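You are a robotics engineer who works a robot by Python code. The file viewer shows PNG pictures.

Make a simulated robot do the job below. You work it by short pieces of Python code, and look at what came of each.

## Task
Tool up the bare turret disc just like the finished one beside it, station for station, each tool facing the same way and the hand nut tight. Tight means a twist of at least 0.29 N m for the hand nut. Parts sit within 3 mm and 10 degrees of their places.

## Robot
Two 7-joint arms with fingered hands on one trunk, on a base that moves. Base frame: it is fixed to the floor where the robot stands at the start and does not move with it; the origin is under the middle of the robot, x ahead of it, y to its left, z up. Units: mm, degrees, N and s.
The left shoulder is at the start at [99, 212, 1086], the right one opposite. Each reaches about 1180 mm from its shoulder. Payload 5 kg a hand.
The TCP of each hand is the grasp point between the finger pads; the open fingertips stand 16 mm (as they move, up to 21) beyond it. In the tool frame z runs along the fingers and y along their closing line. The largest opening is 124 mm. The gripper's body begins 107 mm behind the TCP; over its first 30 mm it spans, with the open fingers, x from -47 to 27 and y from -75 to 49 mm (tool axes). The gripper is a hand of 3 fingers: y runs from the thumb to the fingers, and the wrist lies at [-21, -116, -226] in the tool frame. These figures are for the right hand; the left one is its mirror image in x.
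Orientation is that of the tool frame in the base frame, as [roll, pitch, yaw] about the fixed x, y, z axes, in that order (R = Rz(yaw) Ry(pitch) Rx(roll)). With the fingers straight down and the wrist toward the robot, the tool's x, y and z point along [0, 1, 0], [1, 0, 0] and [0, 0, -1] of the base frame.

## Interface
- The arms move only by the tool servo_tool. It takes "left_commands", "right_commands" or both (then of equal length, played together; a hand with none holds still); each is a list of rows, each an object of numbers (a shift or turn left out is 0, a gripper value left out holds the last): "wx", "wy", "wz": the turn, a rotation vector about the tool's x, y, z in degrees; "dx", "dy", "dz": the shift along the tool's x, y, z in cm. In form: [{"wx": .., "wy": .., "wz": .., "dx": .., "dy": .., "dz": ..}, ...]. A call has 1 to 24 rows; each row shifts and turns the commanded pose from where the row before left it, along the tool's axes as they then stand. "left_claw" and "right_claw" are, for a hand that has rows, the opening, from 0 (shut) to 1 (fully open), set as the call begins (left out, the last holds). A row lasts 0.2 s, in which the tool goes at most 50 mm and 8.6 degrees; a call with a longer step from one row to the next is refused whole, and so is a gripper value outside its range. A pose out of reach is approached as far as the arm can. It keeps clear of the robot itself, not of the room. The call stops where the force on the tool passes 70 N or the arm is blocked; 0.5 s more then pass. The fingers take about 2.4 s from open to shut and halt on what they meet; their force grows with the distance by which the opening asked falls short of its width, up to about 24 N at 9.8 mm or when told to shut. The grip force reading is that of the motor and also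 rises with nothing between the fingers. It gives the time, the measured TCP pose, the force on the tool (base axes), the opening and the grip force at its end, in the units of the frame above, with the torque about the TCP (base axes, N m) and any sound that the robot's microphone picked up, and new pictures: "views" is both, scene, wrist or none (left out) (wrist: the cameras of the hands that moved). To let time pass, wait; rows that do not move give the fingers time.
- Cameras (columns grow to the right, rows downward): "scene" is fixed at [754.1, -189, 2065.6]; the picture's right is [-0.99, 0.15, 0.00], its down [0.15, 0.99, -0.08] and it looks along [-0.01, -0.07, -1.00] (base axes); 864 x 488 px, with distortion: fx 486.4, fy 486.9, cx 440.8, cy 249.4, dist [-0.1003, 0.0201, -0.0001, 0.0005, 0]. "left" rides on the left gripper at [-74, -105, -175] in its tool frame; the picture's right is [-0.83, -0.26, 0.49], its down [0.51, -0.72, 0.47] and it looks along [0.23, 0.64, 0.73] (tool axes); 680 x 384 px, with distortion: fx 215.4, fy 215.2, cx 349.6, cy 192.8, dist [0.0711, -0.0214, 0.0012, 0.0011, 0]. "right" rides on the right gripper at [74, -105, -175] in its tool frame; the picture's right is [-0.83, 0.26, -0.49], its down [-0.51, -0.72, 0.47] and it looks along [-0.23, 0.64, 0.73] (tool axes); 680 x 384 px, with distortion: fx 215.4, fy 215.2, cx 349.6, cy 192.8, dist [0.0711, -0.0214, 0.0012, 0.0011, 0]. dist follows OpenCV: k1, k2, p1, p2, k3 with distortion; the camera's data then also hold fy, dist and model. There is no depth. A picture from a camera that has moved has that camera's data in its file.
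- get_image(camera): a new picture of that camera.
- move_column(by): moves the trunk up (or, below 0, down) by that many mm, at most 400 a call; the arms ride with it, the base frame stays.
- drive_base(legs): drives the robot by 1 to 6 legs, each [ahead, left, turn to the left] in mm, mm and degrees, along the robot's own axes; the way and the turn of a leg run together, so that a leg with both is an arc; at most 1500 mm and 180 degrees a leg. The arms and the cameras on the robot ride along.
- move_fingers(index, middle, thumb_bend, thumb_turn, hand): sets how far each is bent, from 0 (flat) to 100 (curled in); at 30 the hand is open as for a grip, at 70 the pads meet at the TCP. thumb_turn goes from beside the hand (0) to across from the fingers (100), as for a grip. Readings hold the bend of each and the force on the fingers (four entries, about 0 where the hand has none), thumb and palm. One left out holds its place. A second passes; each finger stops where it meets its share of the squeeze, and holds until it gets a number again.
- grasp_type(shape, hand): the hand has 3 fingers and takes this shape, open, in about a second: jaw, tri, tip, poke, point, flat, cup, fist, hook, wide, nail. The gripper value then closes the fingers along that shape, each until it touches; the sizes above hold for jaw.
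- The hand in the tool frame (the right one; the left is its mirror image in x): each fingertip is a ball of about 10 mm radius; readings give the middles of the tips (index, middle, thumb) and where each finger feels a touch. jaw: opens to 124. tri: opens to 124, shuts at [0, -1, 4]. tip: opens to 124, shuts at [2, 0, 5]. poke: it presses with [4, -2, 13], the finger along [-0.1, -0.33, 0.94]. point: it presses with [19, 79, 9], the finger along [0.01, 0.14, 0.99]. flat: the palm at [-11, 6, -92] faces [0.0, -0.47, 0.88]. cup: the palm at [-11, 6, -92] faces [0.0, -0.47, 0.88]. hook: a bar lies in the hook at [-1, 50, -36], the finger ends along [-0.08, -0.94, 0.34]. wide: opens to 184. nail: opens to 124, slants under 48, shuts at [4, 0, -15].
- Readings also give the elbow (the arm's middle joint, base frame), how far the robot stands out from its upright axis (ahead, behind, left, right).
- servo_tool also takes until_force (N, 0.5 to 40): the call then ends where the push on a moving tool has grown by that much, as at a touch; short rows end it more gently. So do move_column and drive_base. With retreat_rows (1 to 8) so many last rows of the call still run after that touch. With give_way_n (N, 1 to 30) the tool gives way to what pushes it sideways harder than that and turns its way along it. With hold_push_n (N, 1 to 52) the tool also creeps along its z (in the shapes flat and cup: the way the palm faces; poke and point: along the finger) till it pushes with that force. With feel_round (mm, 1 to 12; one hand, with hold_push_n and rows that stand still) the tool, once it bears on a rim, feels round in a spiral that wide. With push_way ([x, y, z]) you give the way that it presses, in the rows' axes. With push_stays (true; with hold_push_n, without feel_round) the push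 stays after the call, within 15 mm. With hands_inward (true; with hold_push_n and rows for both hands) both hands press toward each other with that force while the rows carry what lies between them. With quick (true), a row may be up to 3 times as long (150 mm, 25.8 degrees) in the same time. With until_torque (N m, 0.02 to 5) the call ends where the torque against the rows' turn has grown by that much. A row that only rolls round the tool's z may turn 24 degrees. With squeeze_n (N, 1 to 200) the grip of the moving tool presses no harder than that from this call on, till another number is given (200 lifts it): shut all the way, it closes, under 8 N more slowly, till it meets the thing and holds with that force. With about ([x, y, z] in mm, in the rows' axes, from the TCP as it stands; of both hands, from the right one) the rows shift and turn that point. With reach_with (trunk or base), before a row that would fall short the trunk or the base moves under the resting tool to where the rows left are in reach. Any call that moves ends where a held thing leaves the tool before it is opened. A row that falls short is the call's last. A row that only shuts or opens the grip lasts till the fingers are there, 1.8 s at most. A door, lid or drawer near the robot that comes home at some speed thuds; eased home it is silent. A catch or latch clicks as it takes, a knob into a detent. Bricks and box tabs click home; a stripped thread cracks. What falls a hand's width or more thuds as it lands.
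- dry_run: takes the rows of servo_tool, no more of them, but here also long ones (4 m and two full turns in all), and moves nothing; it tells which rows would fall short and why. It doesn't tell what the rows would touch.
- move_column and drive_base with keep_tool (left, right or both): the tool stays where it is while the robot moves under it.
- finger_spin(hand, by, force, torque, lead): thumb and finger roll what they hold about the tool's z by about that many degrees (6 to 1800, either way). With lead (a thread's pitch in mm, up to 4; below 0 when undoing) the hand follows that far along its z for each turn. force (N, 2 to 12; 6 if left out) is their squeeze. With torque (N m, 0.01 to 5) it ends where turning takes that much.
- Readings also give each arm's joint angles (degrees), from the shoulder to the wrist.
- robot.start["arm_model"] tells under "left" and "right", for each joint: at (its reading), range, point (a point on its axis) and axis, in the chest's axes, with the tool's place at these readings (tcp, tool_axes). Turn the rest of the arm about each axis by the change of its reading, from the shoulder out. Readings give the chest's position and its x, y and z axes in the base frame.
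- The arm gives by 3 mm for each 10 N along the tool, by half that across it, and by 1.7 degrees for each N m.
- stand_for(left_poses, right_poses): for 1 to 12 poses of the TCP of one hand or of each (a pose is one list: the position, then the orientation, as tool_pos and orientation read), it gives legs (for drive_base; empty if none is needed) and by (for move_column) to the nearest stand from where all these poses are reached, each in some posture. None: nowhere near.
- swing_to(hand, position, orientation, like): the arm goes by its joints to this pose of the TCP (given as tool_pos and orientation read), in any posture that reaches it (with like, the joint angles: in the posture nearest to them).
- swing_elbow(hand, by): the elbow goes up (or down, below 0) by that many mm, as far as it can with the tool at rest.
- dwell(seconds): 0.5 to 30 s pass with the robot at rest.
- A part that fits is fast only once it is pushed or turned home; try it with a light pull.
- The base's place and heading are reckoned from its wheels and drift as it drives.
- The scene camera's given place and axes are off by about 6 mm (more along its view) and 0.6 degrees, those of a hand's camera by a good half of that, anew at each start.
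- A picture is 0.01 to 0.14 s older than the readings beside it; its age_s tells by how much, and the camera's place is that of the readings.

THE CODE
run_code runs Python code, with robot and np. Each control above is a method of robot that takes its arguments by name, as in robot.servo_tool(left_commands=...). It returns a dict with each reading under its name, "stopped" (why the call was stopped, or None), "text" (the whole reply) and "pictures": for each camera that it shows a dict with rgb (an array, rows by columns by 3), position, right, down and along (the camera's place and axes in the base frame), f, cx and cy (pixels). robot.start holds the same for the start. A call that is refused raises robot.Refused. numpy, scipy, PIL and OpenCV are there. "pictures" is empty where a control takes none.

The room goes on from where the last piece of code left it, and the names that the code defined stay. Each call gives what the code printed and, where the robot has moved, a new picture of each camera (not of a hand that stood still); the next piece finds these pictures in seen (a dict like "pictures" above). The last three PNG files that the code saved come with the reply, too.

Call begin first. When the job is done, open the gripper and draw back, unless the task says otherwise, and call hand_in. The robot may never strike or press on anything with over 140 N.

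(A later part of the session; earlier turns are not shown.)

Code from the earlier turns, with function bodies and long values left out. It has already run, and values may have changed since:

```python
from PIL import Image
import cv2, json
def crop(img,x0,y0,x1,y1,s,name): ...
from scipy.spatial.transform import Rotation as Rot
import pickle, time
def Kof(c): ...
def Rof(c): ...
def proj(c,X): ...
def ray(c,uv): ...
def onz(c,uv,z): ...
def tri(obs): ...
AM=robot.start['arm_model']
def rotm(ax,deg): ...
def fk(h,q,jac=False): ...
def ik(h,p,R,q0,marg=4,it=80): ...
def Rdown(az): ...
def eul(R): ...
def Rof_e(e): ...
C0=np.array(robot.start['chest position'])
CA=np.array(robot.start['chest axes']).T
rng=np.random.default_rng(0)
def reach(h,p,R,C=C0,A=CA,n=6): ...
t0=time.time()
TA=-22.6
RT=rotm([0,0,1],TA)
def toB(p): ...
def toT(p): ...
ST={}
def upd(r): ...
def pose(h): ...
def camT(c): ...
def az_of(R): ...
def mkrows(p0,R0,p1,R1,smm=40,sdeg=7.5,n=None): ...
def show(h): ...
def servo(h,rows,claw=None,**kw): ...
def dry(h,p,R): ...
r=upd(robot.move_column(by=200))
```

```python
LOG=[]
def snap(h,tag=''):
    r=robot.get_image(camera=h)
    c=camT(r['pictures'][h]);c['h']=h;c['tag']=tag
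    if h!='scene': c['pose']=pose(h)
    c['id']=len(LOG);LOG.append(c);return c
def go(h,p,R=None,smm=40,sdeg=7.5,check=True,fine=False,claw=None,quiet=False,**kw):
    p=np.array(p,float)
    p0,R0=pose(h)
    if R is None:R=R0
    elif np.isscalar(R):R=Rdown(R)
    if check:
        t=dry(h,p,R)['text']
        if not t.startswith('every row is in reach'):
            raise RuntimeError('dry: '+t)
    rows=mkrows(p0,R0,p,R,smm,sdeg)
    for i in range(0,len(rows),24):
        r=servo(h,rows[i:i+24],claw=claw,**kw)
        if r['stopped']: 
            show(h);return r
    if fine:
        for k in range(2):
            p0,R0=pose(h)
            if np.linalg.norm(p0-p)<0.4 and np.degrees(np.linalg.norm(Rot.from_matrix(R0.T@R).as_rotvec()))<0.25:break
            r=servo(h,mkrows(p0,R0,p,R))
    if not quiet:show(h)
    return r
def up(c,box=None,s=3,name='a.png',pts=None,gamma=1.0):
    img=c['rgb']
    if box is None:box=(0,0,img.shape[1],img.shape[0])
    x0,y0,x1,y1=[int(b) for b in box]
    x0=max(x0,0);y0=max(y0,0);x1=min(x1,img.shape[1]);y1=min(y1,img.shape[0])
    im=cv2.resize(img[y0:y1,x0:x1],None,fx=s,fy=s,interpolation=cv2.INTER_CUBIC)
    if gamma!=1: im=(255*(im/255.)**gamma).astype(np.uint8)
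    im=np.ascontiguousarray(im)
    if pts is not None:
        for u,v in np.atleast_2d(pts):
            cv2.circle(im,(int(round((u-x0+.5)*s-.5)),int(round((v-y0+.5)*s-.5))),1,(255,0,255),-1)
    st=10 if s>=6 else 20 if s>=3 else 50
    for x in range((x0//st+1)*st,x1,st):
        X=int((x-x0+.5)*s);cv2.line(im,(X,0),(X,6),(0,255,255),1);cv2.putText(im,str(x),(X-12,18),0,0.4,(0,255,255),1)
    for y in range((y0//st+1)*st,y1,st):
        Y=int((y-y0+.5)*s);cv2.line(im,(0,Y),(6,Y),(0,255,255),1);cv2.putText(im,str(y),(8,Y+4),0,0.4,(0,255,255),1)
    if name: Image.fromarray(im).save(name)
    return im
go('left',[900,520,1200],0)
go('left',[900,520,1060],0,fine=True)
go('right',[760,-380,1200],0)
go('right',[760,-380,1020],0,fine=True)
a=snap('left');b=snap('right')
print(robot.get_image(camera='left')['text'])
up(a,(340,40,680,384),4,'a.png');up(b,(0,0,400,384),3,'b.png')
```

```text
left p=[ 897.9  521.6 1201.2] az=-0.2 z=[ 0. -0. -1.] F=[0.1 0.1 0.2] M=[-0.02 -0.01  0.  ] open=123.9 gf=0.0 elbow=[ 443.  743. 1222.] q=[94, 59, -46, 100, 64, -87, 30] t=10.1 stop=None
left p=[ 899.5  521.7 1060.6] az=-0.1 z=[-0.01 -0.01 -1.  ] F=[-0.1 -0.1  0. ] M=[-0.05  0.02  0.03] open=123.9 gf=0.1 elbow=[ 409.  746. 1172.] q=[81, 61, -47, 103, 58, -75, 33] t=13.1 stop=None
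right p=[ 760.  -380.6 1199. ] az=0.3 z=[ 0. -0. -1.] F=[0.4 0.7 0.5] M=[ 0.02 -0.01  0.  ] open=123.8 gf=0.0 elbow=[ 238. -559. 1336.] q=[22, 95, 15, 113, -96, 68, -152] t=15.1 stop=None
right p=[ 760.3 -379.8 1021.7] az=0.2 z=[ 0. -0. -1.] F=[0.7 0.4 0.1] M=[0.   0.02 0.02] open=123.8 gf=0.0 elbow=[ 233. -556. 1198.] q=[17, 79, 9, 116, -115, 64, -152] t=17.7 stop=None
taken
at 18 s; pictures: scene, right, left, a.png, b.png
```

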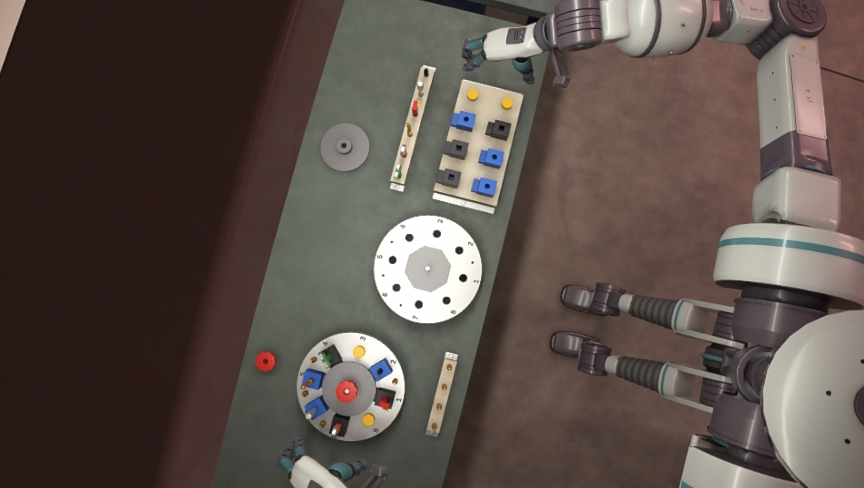

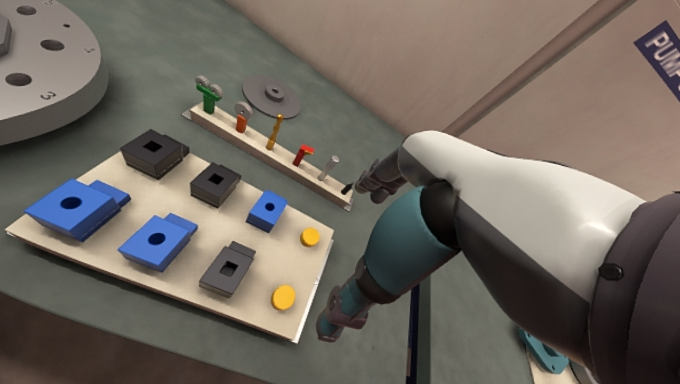

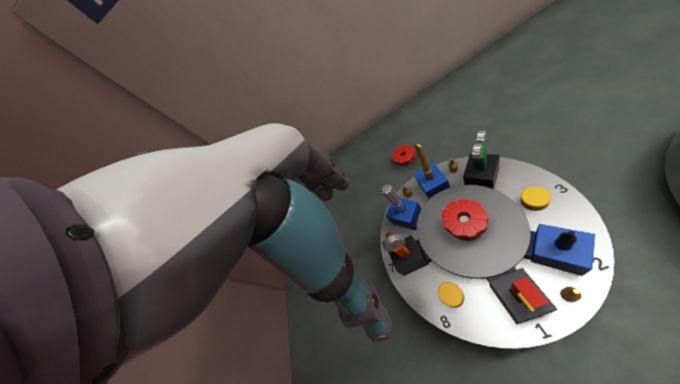

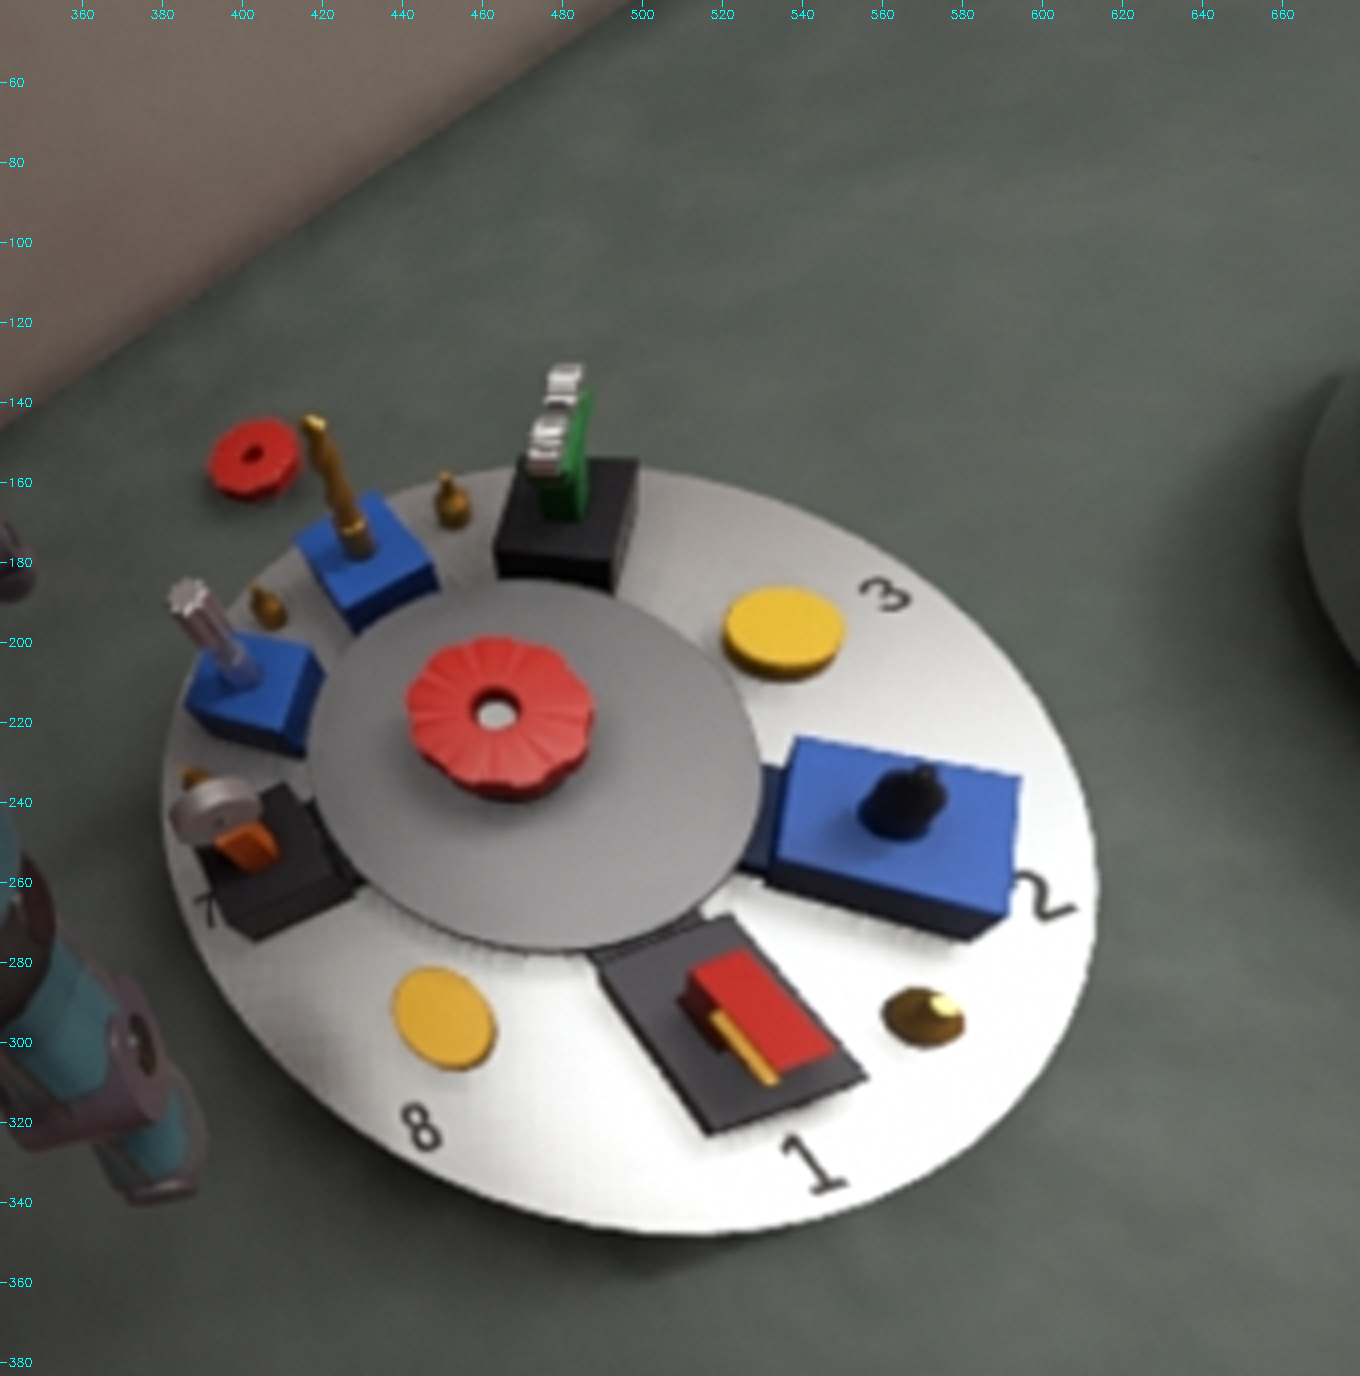

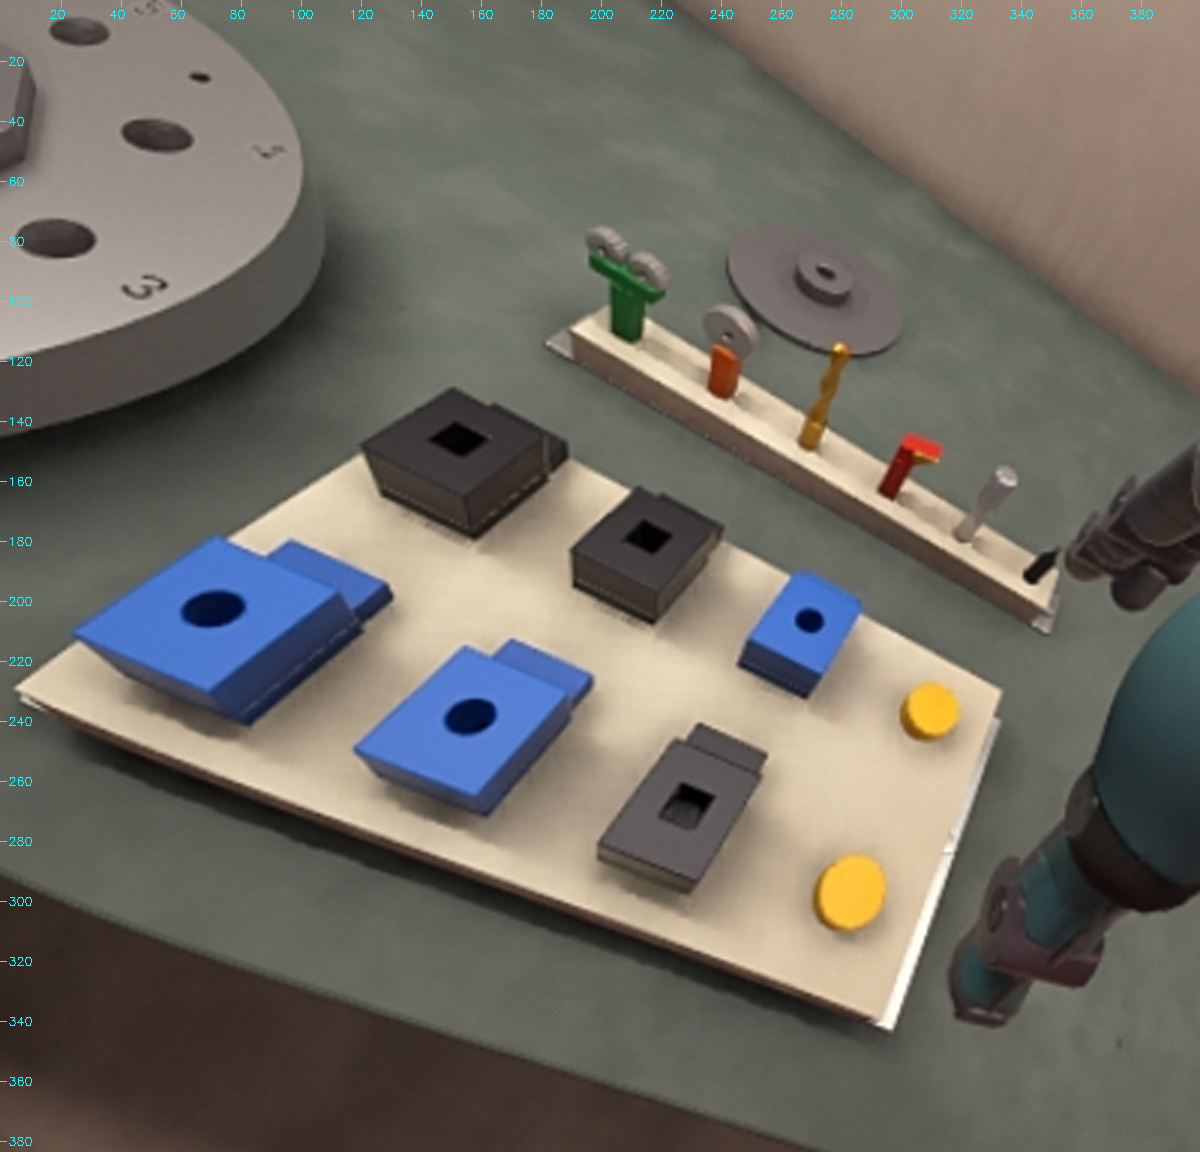

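```python
sc=snap('scene')
print(tri([(sc,(303.2,386.8)),(LOG[0],(418,145))]))
def view(h,tgt,az,off=(110,0,130),tilt=None,**kw):
    R=Rdown(az)
    if tilt is not None:R=R@Rot.from_rotvec(np.radians(tilt)).as_matrix()
    o=np.array(off,float)
    if h=='left':o[0]*=-1
    go(h,np.array(tgt)-R@o,R,**kw)
    return snap(h)
FIN=np.array([922,402,886.])
v=[]
for az in (-40,-80):
    v.append(view('left',FIN,az,(110,30,160)))
up(v[0],(340,40,680,384),3,'a.png');up(v[1],(340,40,680,384),3,'b.png')
```

```text
(array([1008.03,  400.97, 1002.02]), [array([-0.,  0.]), array([0.1, 0. ])])
left p=[ 969.4  502.8 1048.6] az=-40.1 z=[ 0.  0. -1.] F=[0.4 0.2 0.3] M=[-0.02  0.02  0.  ] open=123.9 gf=0.0 elbow=[ 477.  695. 1156.] q=[86, 50, -47, 80, 82, -72, -22] t=19.5 stop=None
left p=[1024.4  452.5 1045.6] az=-80.1 z=[-0.  0. -1.] F=[ 0.  -0.5  0.5] M=[-0.02 -0.01  0.03] open=123.9 gf=0.1 elbow=[ 589.  583. 1194.] q=[97, 33, -50, 48, 94, -91, -70] t=21.2 stop=None
at 21 s; pictures: scene, left, a.png, b.png
```

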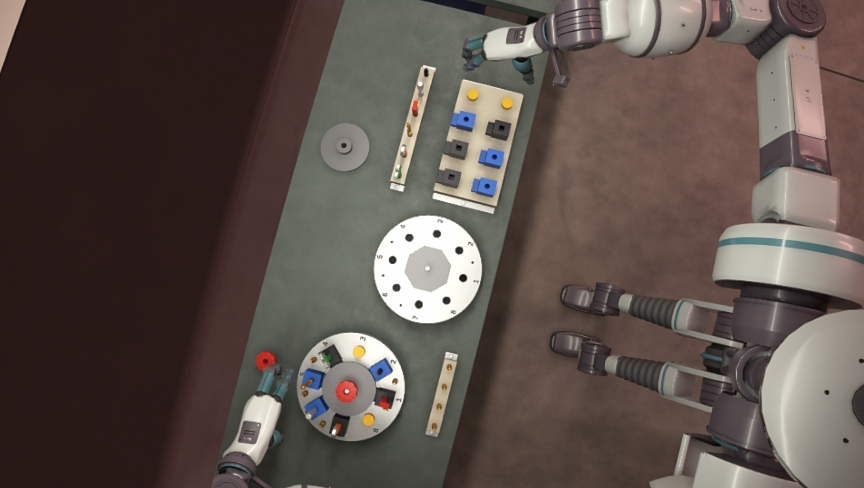

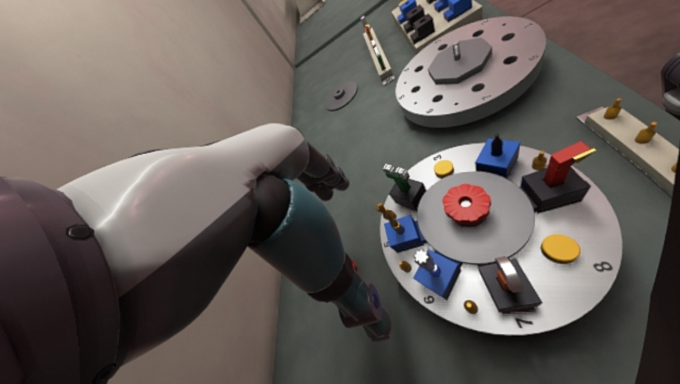

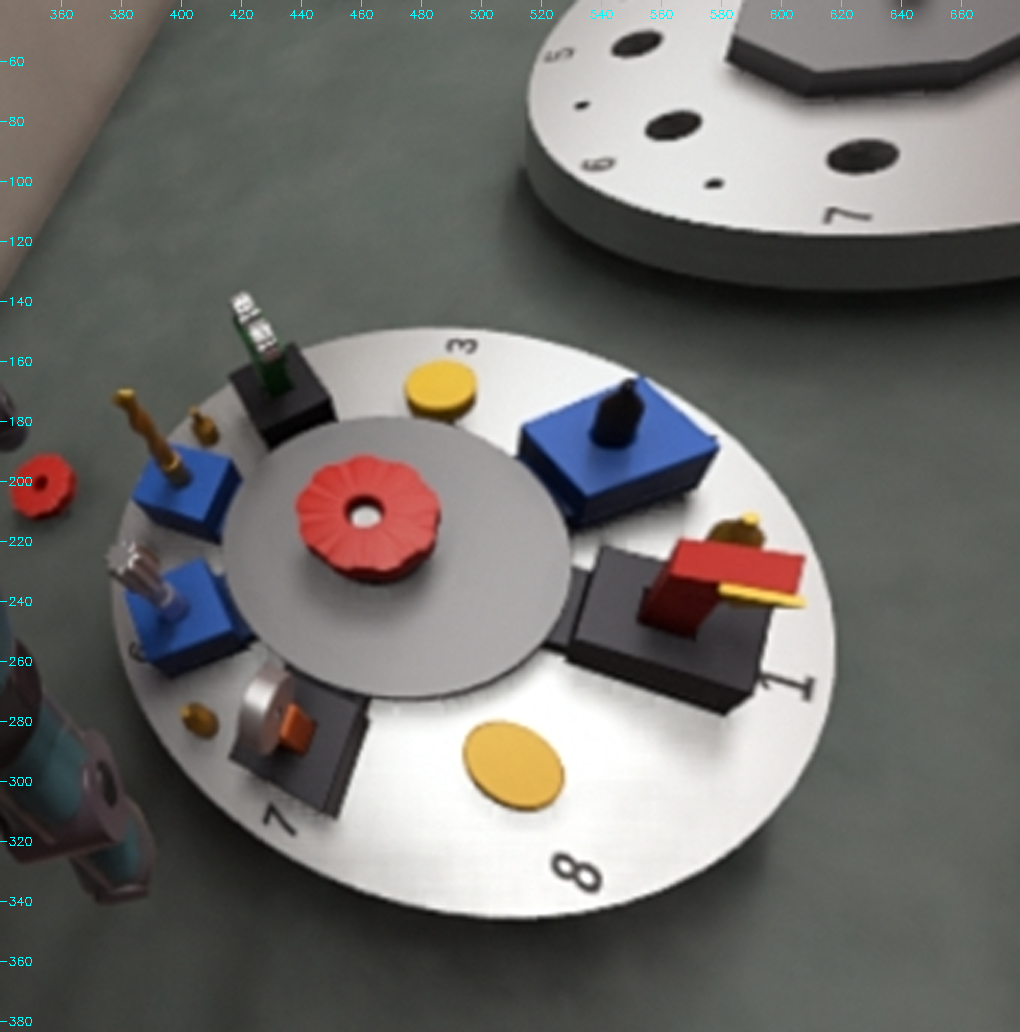

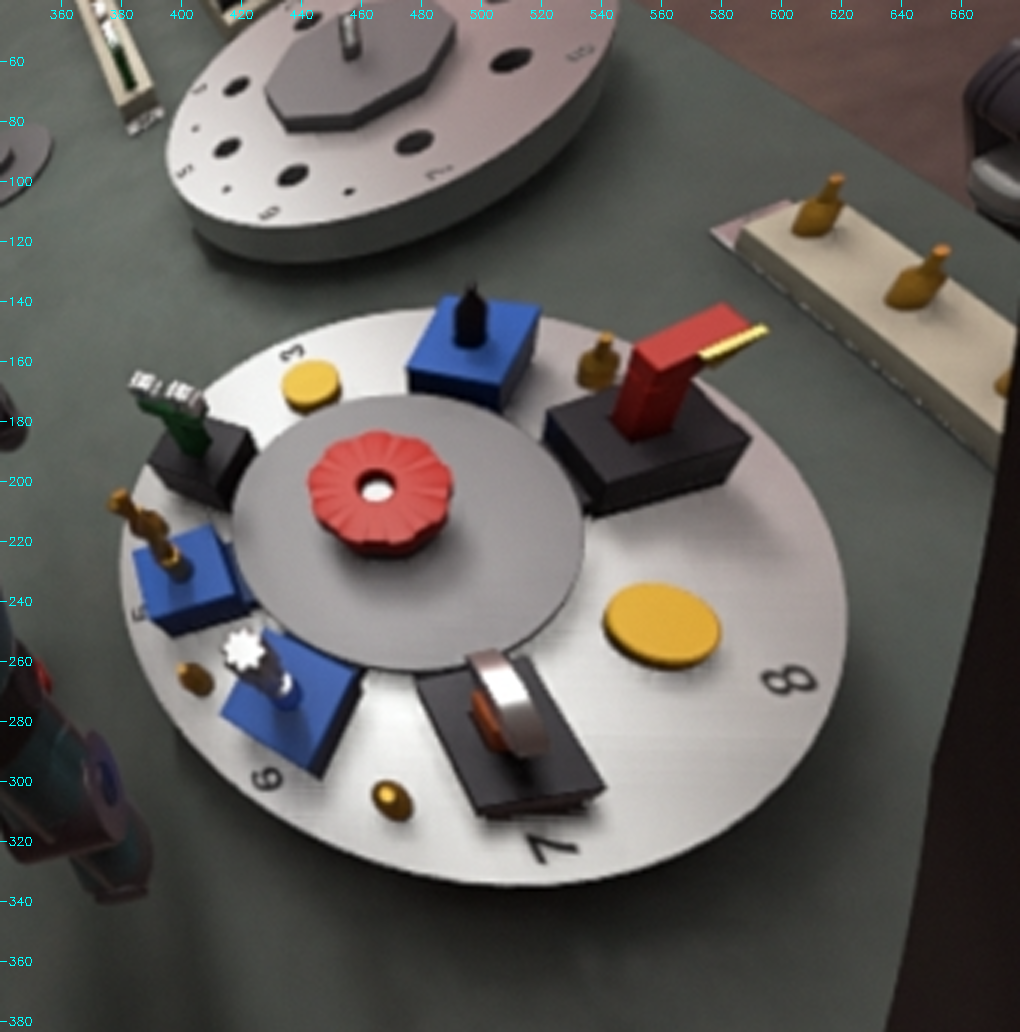

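```python
go('left',[930,510,1080],-20)
v=[]
for az in (40,85):
    v.append(view('left',FIN,az,(110,30,170)))
up(v[0],(340,40,680,384),3,'a.png');up(v[1],(340,40,680,384),3,'b.png')
```

```text
left p=[ 929.6  508.8 1077.1] az=-19.6 z=[ 0.   -0.01 -1.  ] F=[-0.4 -0.1  0.3] M=[0.   0.   0.01] open=123.9 gf=0.1 elbow=[ 435.  735. 1176.] q=[86, 58, -49, 94, 71, -71, 8] t=23.4 stop=None
left p=[ 829.1  468.5 1058.1] az=39.9 z=[ 0.    0.01 -1.  ] F=[-1.1  0.3 -0.5] M=[-0.02  0.   -0.02] open=123.9 gf=0.1 elbow=[ 441.  725. 1162.] q=[83, 56, -53, 117, 41, -105, 82] t=25.7 stop=None
left p=[ 809.5  382.2 1055.6] az=85.0 z=[-0.01 -0.01 -1.  ] F=[-0.5 -0.3  1.1] M=[ 0.   -0.01 -0.01] open=123.9 gf=0.1 elbow=[ 550.  646. 1326.] q=[120, 43, -100, 108, 74, -115, 145] t=27.7 stop=None
at 28 s; pictures: scene, left, a.png, b.png
```

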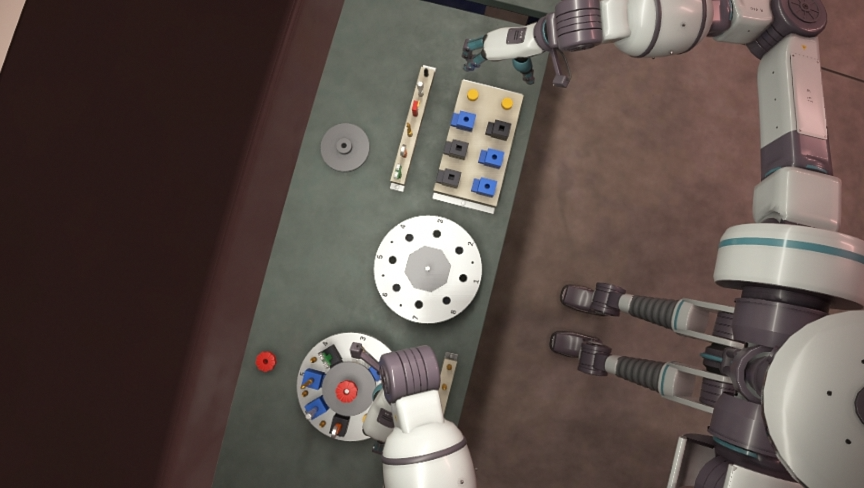

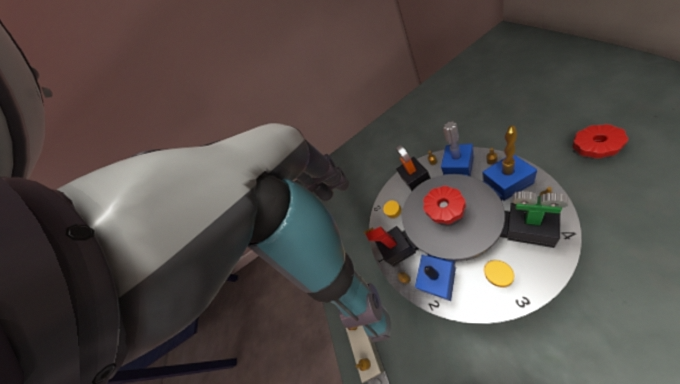

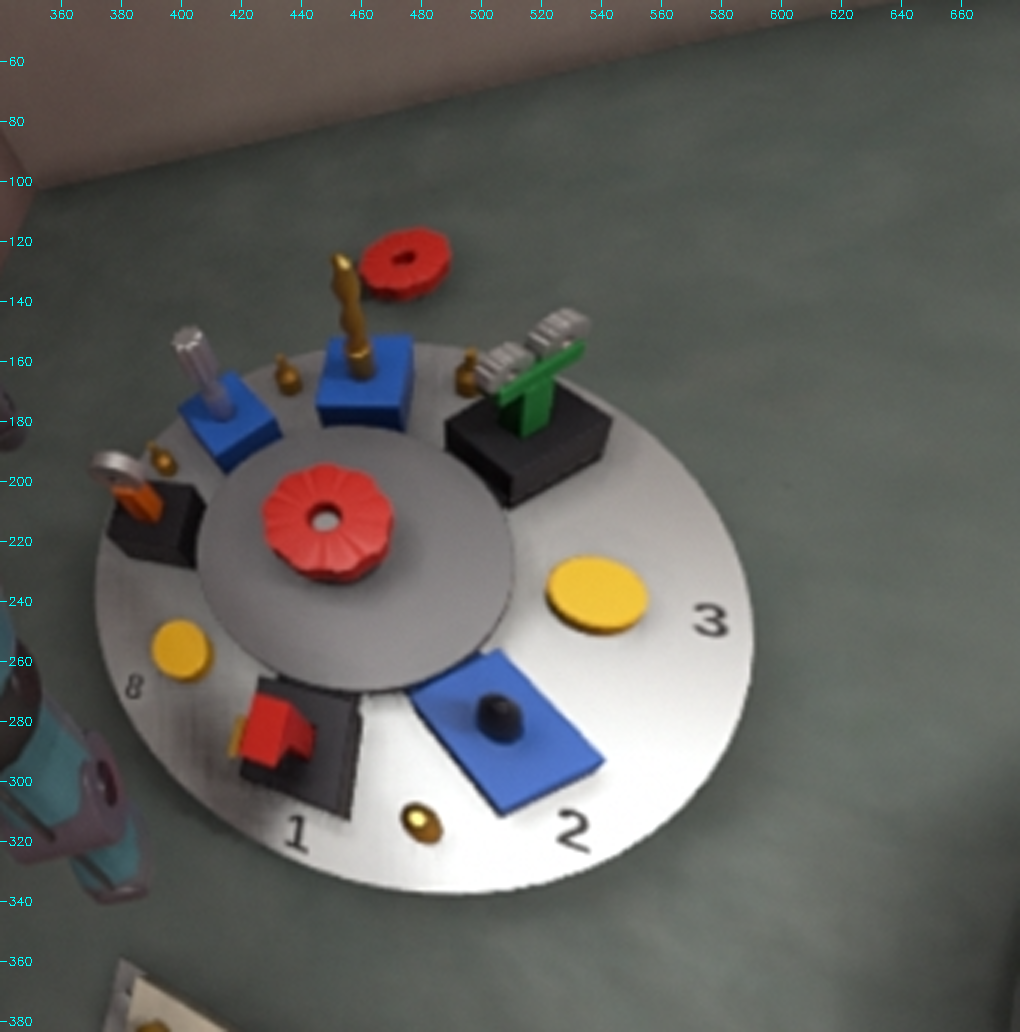

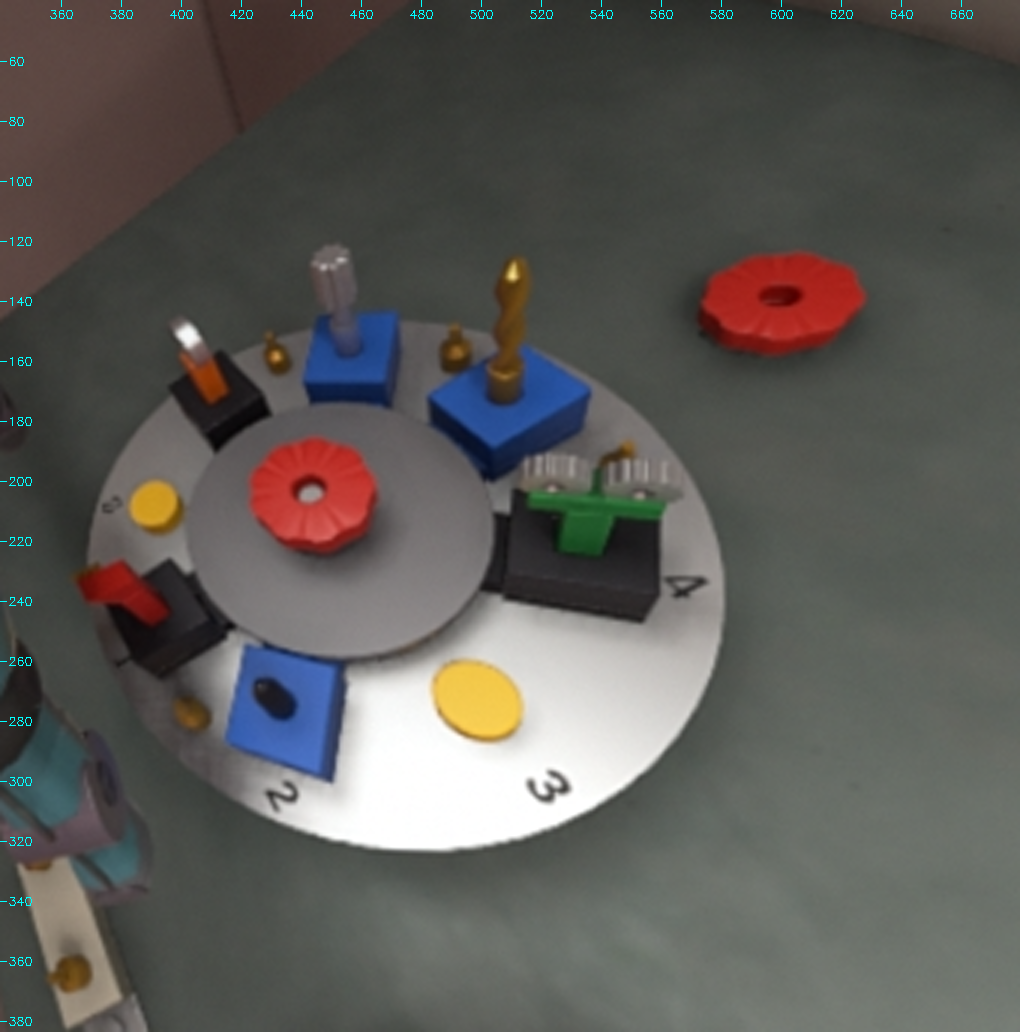

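```python
BARE=np.array([810,81,886.])
go('left',[829,420,1070],30)
CL=[]
for az,off,tilt in [(30,(110,30,170),None),(30,(110,0,90),None),(0,(110,10,80),None),(-35,(110,10,80),None),(-70,(100,10,90),None),(-70,(70,60,170),None),(-30,(60,90,150),(20,0,0)),(-10,(150,20,100),(0,15,0)),(-10,(40,60,150),(0,-10,0))]:
    CL.append(view('left',BARE,az,off,tilt))
im=np.vstack([np.hstack([c['rgb'][:,280:] for c in CL[i:i+3]]) for i in (0,3,6)])
Image.fromarray(im).save('a.png')
```

```text
left p=[ 828.7  419.5 1070. ] az=29.6 z=[ 0.    0.01 -1.  ] F=[-0.6  0.5  0.1] M=[-0.03 -0.06  0.03] open=123.9 gf=0.1 elbow=[ 452.  733. 1357.] q=[130, 58, -109, 119, 58, -82, 93] t=29.8 stop=None
left p=[ 731.8  158.9 1057.9] az=30.0 z=[-0. -0. -1.] F=[-0.5  0.1  0.3] M=[-0.01  0.01  0.01] open=124.0 gf=0.0 elbow=[ 607.  554. 1376.] q=[126, 30, -104, 125, 64, -99, 124] t=32.3 stop=None
left p=[754.9 176.6 975. ] az=30.0 z=[-0.  0. -1.] F=[-0.7  0.4 -0.4] M=[ 0.   -0.01  0.04] open=124.0 gf=0.1 elbow=[ 614.  555. 1332.] q=[121, 30, -110, 123, 56, -94, 124] t=33.3 stop=None
left p=[797.6 190.8 965.2] az=0.4 z=[ 0.01 -0.01 -1.  ] F=[ 0.1 -0.6  0.6] M=[ 0.03 -0.04 -0.02] open=124.0 gf=0.1 elbow=[ 573.  616. 1334.] q=[122, 38, -113, 121, 47, -70, 94] t=34.8 stop=None
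left p=[866.  178.3 966. ] az=-35.3 z=[-0.01  0.01 -1.  ] F=[-0.2 -0.1  0.6] M=[ 0.01  0.   -0.01] open=124.0 gf=0.1 elbow=[ 570.  615. 1350.] q=[124, 38, -117, 106, 66, -39, 46] t=36.4 stop=None
left p=[903.6 126.1 973.9] az=-69.7 z=[-0.   -0.01 -1.  ] F=[ 0.1  0.1 -0.3] M=[0.03 0.01 0.  ] open=124.0 gf=0.1 elbow=[ 607.  570. 1306.] q=[117, 32, -107, 89, 108, -40, -23] t=38.7 stop=None
left p=[ 853.3  159.5 1057.8] az=-69.8 z=[-0.  0. -1.] F=[ 0.2 -0.3 -0.7] M=[0.   0.04 0.  ] open=124.0 gf=0.0 elbow=[ 568.  621. 1358.] q=[126, 39, -107, 100, 109, -44, -18] t=39.9 stop=None
left p=[ 810.4  149.7 1058.4] az=-30.1 z=[-0.29  0.17 -0.94] F=[-0.4  0.7 -0.8] M=[0.01 0.03 0.01] open=124.0 gf=0.1 elbow=[ 584.  542. 1460.] q=[139, 28, -121, 104, 98, -55, 40] t=41.6 stop=None
left p=[ 812.7  202.9 1022.5] az=-10.2 z=[ 0.04  0.26 -0.96] F=[ 0.7 -0.2 -0.1] M=[-0.01 -0.01 -0.01] open=124.0 gf=0.0 elbow=[ 578.  554. 1460.] q=[141, 29, -126, 119, 58, -65, 84] t=43.2 stop=None
left p=[ 761.1  153.5 1024.5] az=-9.7 z=[-0.03 -0.17 -0.98] F=[-0.2  0.3 -0.4] M=[-0.   -0.04  0.  ] open=124.0 gf=0.1 elbow=[ 548.  632. 1407.] q=[133, 40, -120, 126, 54, -53, 94] t=44.6 stop=None
at 45 s; pictures: scene, left, a.png
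```

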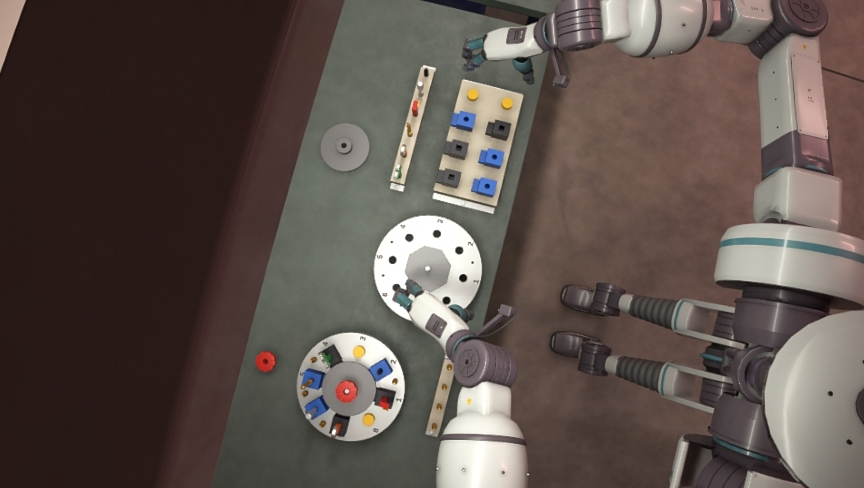

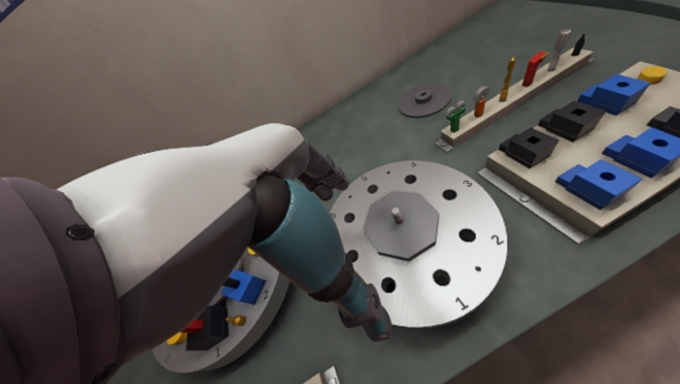

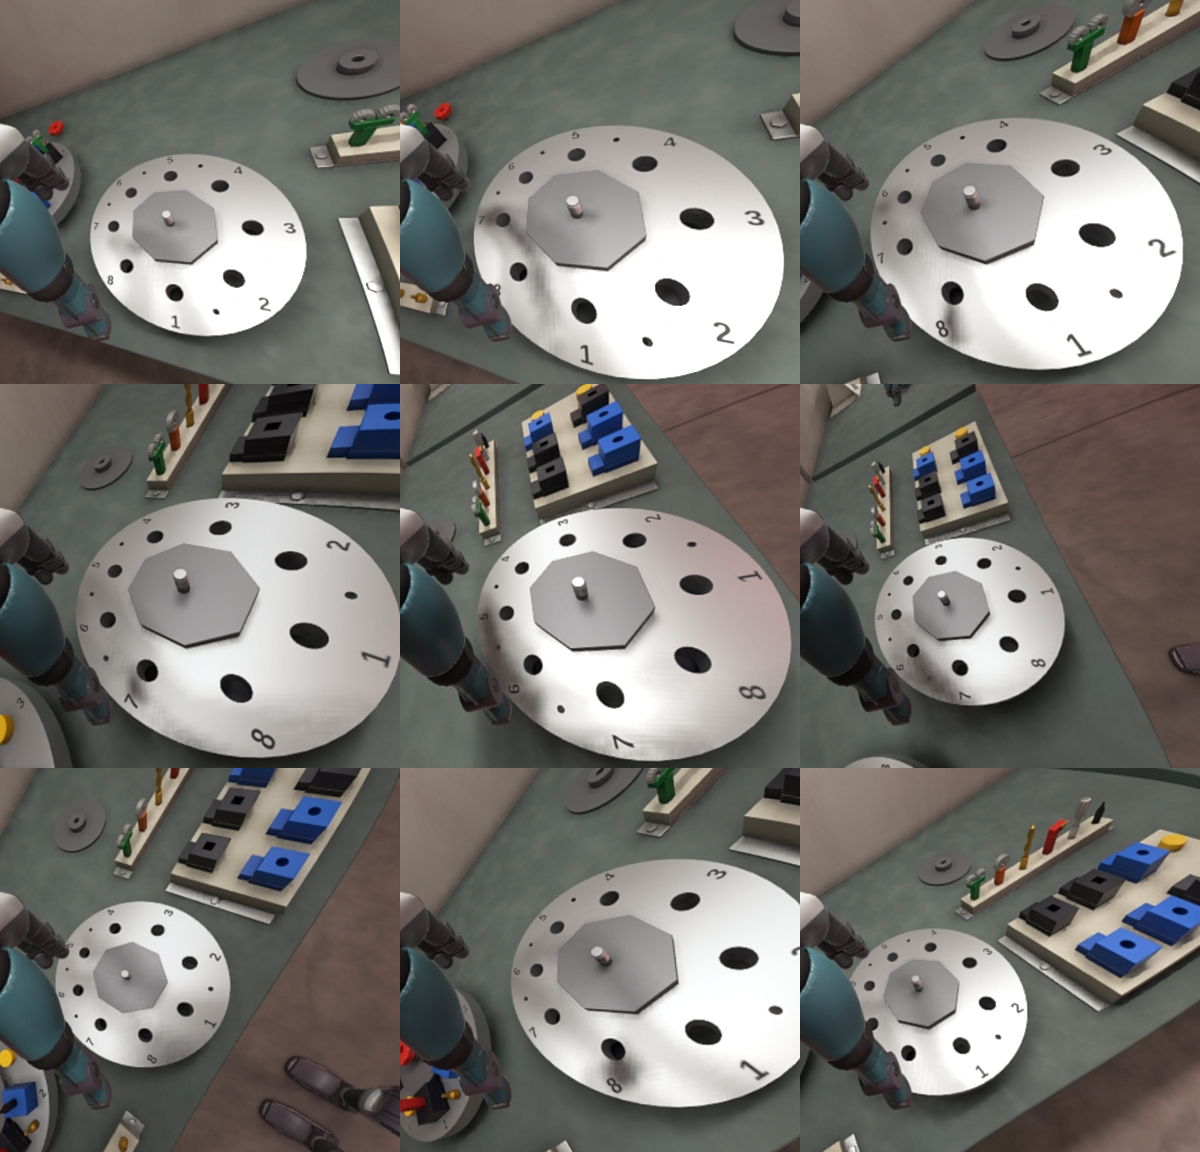

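```python
go('left',[740,250,1100],-10)
go('left',[700,520,1100],-10)
go('right',[780,-300,1060],0)
CR=[]
for az,off,tilt in [(0,(110,30,170),None),(-35,(110,30,170),None),(-35,(110,0,90),None),(0,(110,10,80),None),(35,(110,10,80),None),(70,(100,10,90),None),(70,(70,60,170),None),(30,(60,90,150),(20,0,0)),(10,(150,20,100),(0,-15,0)),(10,(40,60,150),(0,10,0))]:
    CR.append(view('right',BARE,az,off,tilt))
im=np.vstack([np.hstack([c['rgb'][:,:400] for c in CR[i:i+3]]) for i in (1,4,7)])
Image.fromarray(im).save('a.png')
```

```text
left p=[ 737.2  252.6 1101.6] az=-10.2 z=[ 0.   -0.01 -1.  ] F=[-0.1 -0.   1.3] M=[-0.01 -0.03 -0.01] open=124.0 gf=0.1 elbow=[ 468.  690. 1448.] q=[147, 50, -122, 132, 65, -60, 78] t=45.9 stop=None
left p=[ 703.4  520.7 1100.2] az=-10.4 z=[-0.  0. -1.] F=[-0.1 -0.2  0.2] M=[-0.02  0.   -0.01] open=124.0 gf=0.1 elbow=[ 234.  818. 1301.] q=[145, 87, -117, 128, 75, -62, 34] t=47.9 stop=None
right p=[ 778.9 -301.  1061.9] az=-0.1 z=[ 0.  0. -1.] F=[-0.3 -0.8 -0.1] M=[-0.05 -0.04  0.02] open=123.9 gf=0.0 elbow=[ 296. -537. 1158.] q=[46, 72, -12, 120, -120, 77, -146] t=49.1 stop=None
right p=[ 779.8  -28.5 1058.1] az=-0.1 z=[ 0. -0. -1.] F=[-0.   0.6 -0.1] M=[ 0.02 -0.02 -0.01] open=123.9 gf=0.1 elbow=[ 488. -406. 1074.] q=[73, 46, -43, 128, -138, 101, -123] t=51.1 stop=None
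right p=[ 723.5    7.4 1055.4] az=-35.0 z=[-0. -0. -1.] F=[ 0.   1.  -0.3] M=[ 0.04  0.02 -0.02] open=123.9 gf=0.0 elbow=[ 568. -381. 1229.] q=[104, 44, -80, 132, -127, 115, -66] t=52.6 stop=None
right p=[746.1  -9.1 975.8] az=-34.7 z=[-0.01 -0.   -1.  ] F=[-0.6 -0.9 -0.5] M=[0.02 0.01 0.  ] open=123.9 gf=0.2 elbow=[ 562. -391. 1248.] q=[108, 45, -96, 128, -131, 103, -63] t=53.8 stop=None
right p=[799.1 -29.3 965.1] az=0.0 z=[ 0.  0. -1.] F=[1.  0.8 0.5] M=[ 0.02 -0.02 -0.03] open=123.9 gf=0.1 elbow=[ 504. -450. 1260.] q=[109, 55, -99, 124, -135, 72, -100] t=55.1 stop=None
right p=[866.4 -13.8 965.8] az=35.2 z=[-0.  0. -1.] F=[ 0.1 -0.5 -0.8] M=[0. 0. 0.] open=123.9 gf=0.1 elbow=[ 518. -443. 1280.] q=[114, 53, -102, 109, -112, 45, -149] t=56.6 stop=None
Traceback (most recent call last):
  File "code11", line 7, in <module>
    CR.append(view('right',BARE,az,off,tilt))
              ~~~~^^^^^^^^^^^^^^^^^^^^^^^^^^
  File "code8", line 9, in view
    go(h,np.array(tgt)-R@o,R,**kw)
    ~~^^^^^^^^^^^^^^^^^^^^^^^^^^^^
  File "code7", line 16, in go
    raise RuntimeError('dry: '+t)
RuntimeError: dry: right hand would fall short: row 6, 7, 8, 9, 10, 11, 12 (row 6: joint 7 at its end (1 is at the shoulder); short by 5.0 mm and 3.0 degrees; another posture of the arm reaches the last pose; with reach_with the robot looks for a place from which the rows are in reach)
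right fingertips at the last pose, as now bent (base frame): [[886.0, -254.0, 971.0], [905.0, -270.0, 970.0], [795.0, -364.0, 973.0]]
at 57 s; pictures: scene, right, left
```

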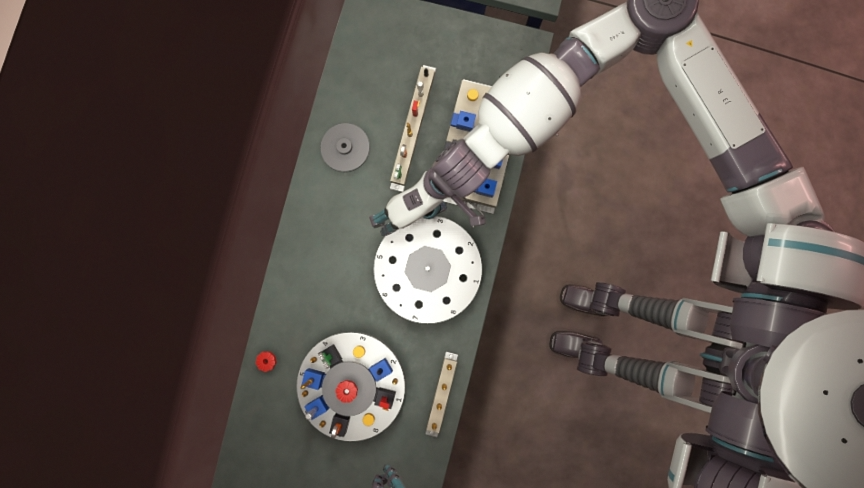

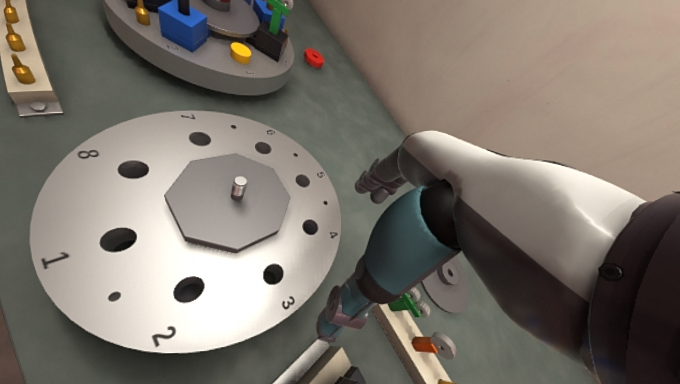

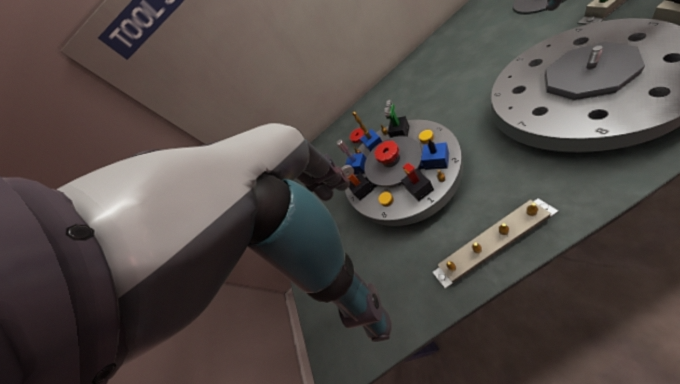

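```python
go('right',[800,-60,1100],20)
go('right',[760,-200,1180],10)
def swing(h,p,R,like=None):
    if np.isscalar(R):R=Rdown(R)
    a=dict(hand=h,position=[float(x) for x in toB(p)],orientation=[float(x) for x in eul(RT@R)])
    if like is not None:a['like']=[float(x) for x in like]
    r=upd(robot.swing_to(**a));show(h);return r
q=np.array(ST['right_joint angles']);q2=q.copy();q2[4]+=180;q2[5]*=-1;q2[6]+=180
print(q2)
try:
    r=swing('right',[760,-200,1180],10,q2)
except robot.Refused as e: print(e)
```

```text
right p=[ 799.3  -60.  1099.7] az=19.6 z=[ 0.01  0.   -1.  ] F=[ 0.6  0.1 -0.4] M=[0.01 0.01 0.01] open=123.9 gf=0.0 elbow=[ 449. -490. 1330.] q=[124, 63, -98, 123, -112, 62, -131] t=57.9 stop=None
right p=[ 759.  -198.8 1180.3] az=10.0 z=[-0.01  0.   -1.  ] F=[0.5 1.  0.2] M=[-0.03  0.05 -0.01] open=123.9 gf=0.0 elbow=[ 336. -542. 1322.] q=[129, 78, -91, 124, -102, 71, -140] t=59.4 stop=None
[129.   77.8 -91.4 124.1  78.  -71.2  40.3]
right p=[ 760.5 -200.2 1179.9] az=10.1 z=[-0. -0. -1.] F=[ 0.1  0.  -0.5] M=[-0.02 -0.03  0.01] open=123.9 gf=0.1 elbow=[ 338. -541. 1312.] q=[123, 78, -85, 124, 77, -72, 40] t=65.0 stop=None
at 65 s; pictures: scene, right
```

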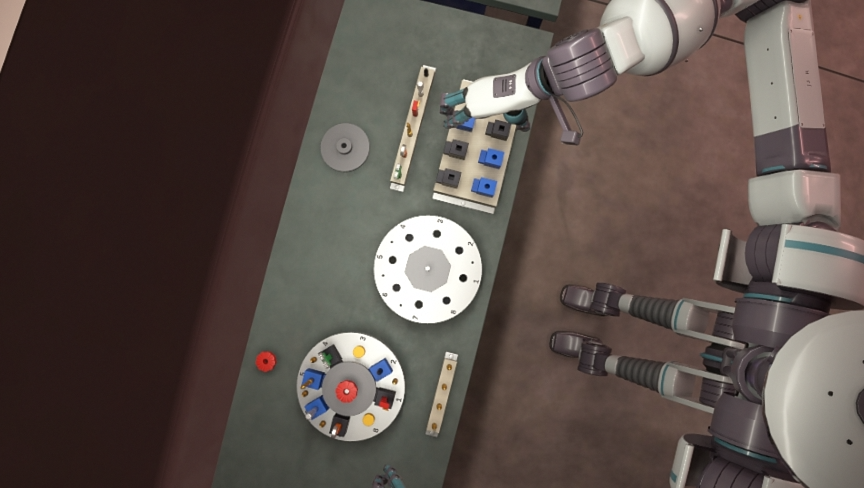

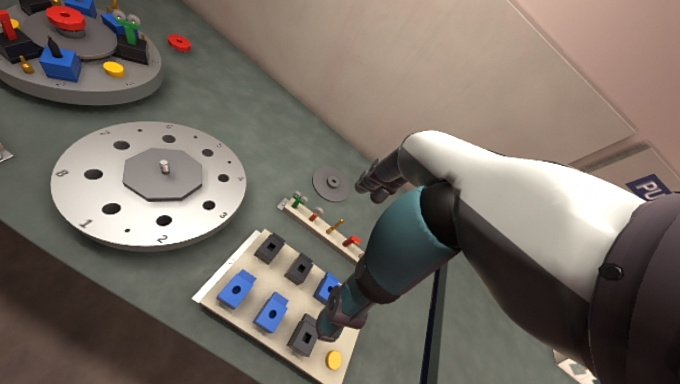

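```python
CR.append(snap('right'))
for az,off,tilt in [(0,(110,30,170),None),(-30,(110,0,90),None),(0,(110,10,80),None),(35,(110,10,80),None),(70,(100,10,90),None),(100,(100,10,90),None),(70,(70,60,170),None),(30,(60,90,150),(20,0,0)),(10,(150,20,100),(0,-15,0)),(10,(40,60,150),(0,10,0))]:
    try: CR.append(view('right',BARE,az,off,tilt))
    except RuntimeError as e: print(az,e)
im=np.vstack([np.hstack([c['rgb'][:,:400] for c in CR[-9:][i:i+3]]) for i in (0,3,6)])
Image.fromarray(im).save('a.png')
```

```text
right p=[ 778.1  -29.5 1055.9] az=-0.2 z=[ 0.   -0.01 -1.  ] F=[-0.2  0.3  0.4] M=[ 0.01 -0.01  0.01] open=123.9 gf=0.1 elbow=[ 494. -460. 1292.] q=[114, 57, -92, 128, 54, -79, 77] t=66.8 stop=None
right p=[757.3 -13.6 976.4] az=-29.8 z=[ 0.01  0.01 -1.  ] F=[ 0.9  1.1 -0.5] M=[-0.    0.01  0.02] open=123.9 gf=0.1 elbow=[ 550. -406. 1250.] q=[108, 48, -96, 128, 47, -98, 112] t=68.1 stop=None
right p=[799.3 -29.7 965.8] az=-0.0 z=[-0.01 -0.   -1.  ] F=[0.5 0.3 0.4] M=[-0.04 -0.02  0.  ] open=123.9 gf=0.1 elbow=[ 507. -450. 1259.] q=[109, 55, -98, 124, 46, -72, 79] t=69.3 stop=None
right p=[864.8 -13.1 968. ] az=35.3 z=[-0.    0.01 -1.  ] F=[ 0.  -0.3  0.2] M=[-0.03 -0.01  0.01] open=123.9 gf=0.2 elbow=[ 515. -444. 1275.] q=[112, 54, -100, 109, 68, -46, 30] t=70.7 stop=None
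right p=[901.2  36.7 974. ] az=69.8 z=[ 0.01  0.   -1.  ] F=[ 0.3  0.1 -0.3] M=[-0.01 -0.01  0.01] open=123.9 gf=0.0 elbow=[ 566. -389. 1258.] q=[109, 44, -95, 92, 103, -48, -28] t=72.3 stop=None
right p=[909.8  89.2 976.3] az=100.1 z=[-0.01 -0.   -1.  ] F=[0.2 0.1 0.4] M=[-0.01 -0.03  0.03] open=123.9 gf=0.2 elbow=[ 619. -311. 1234.] q=[106, 33, -89, 77, 117, -67, -62] t=73.8 stop=None
right p=[ 854.7    0.2 1057.1] az=69.7 z=[ 0.   -0.01 -1.  ] F=[-0.8  0.4  0. ] M=[ 0.02 -0.03  0.03] open=123.9 gf=0.0 elbow=[ 526. -432. 1295.] q=[115, 52, -93, 101, 105, -54, -24] t=75.3 stop=None
right p=[ 811.2   12.6 1056.9] az=29.7 z=[-0.3  -0.17 -0.94] F=[ 0.7  0.9 -0.5] M=[-0.02  0.   -0.01] open=123.9 gf=0.1 elbow=[ 555. -390. 1361.] q=[127, 45, -104, 108, 88, -68, 34] t=77.0 stop=None
right p=[ 812.4  -38.6 1022.6] az=10.2 z=[ 0.05 -0.25 -0.97] F=[ 0.1  0.8 -0.2] M=[-0.01 -0.01  0.02] open=123.9 gf=0.0 elbow=[ 528. -421. 1348.] q=[126, 50, -111, 124, 50, -74, 68] t=78.5 stop=None
right p=[ 763.1    3.7 1026.7] az=10.1 z=[-0.03  0.17 -0.98] F=[0.1 0.5 0.1] M=[ 0.   -0.05  0.02] open=123.9 gf=0.0 elbow=[ 476. -473. 1316.] q=[122, 59, -106, 129, 56, -58, 75] t=79.8 stop=None
at 80 s; pictures: scene, right, a.png
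```

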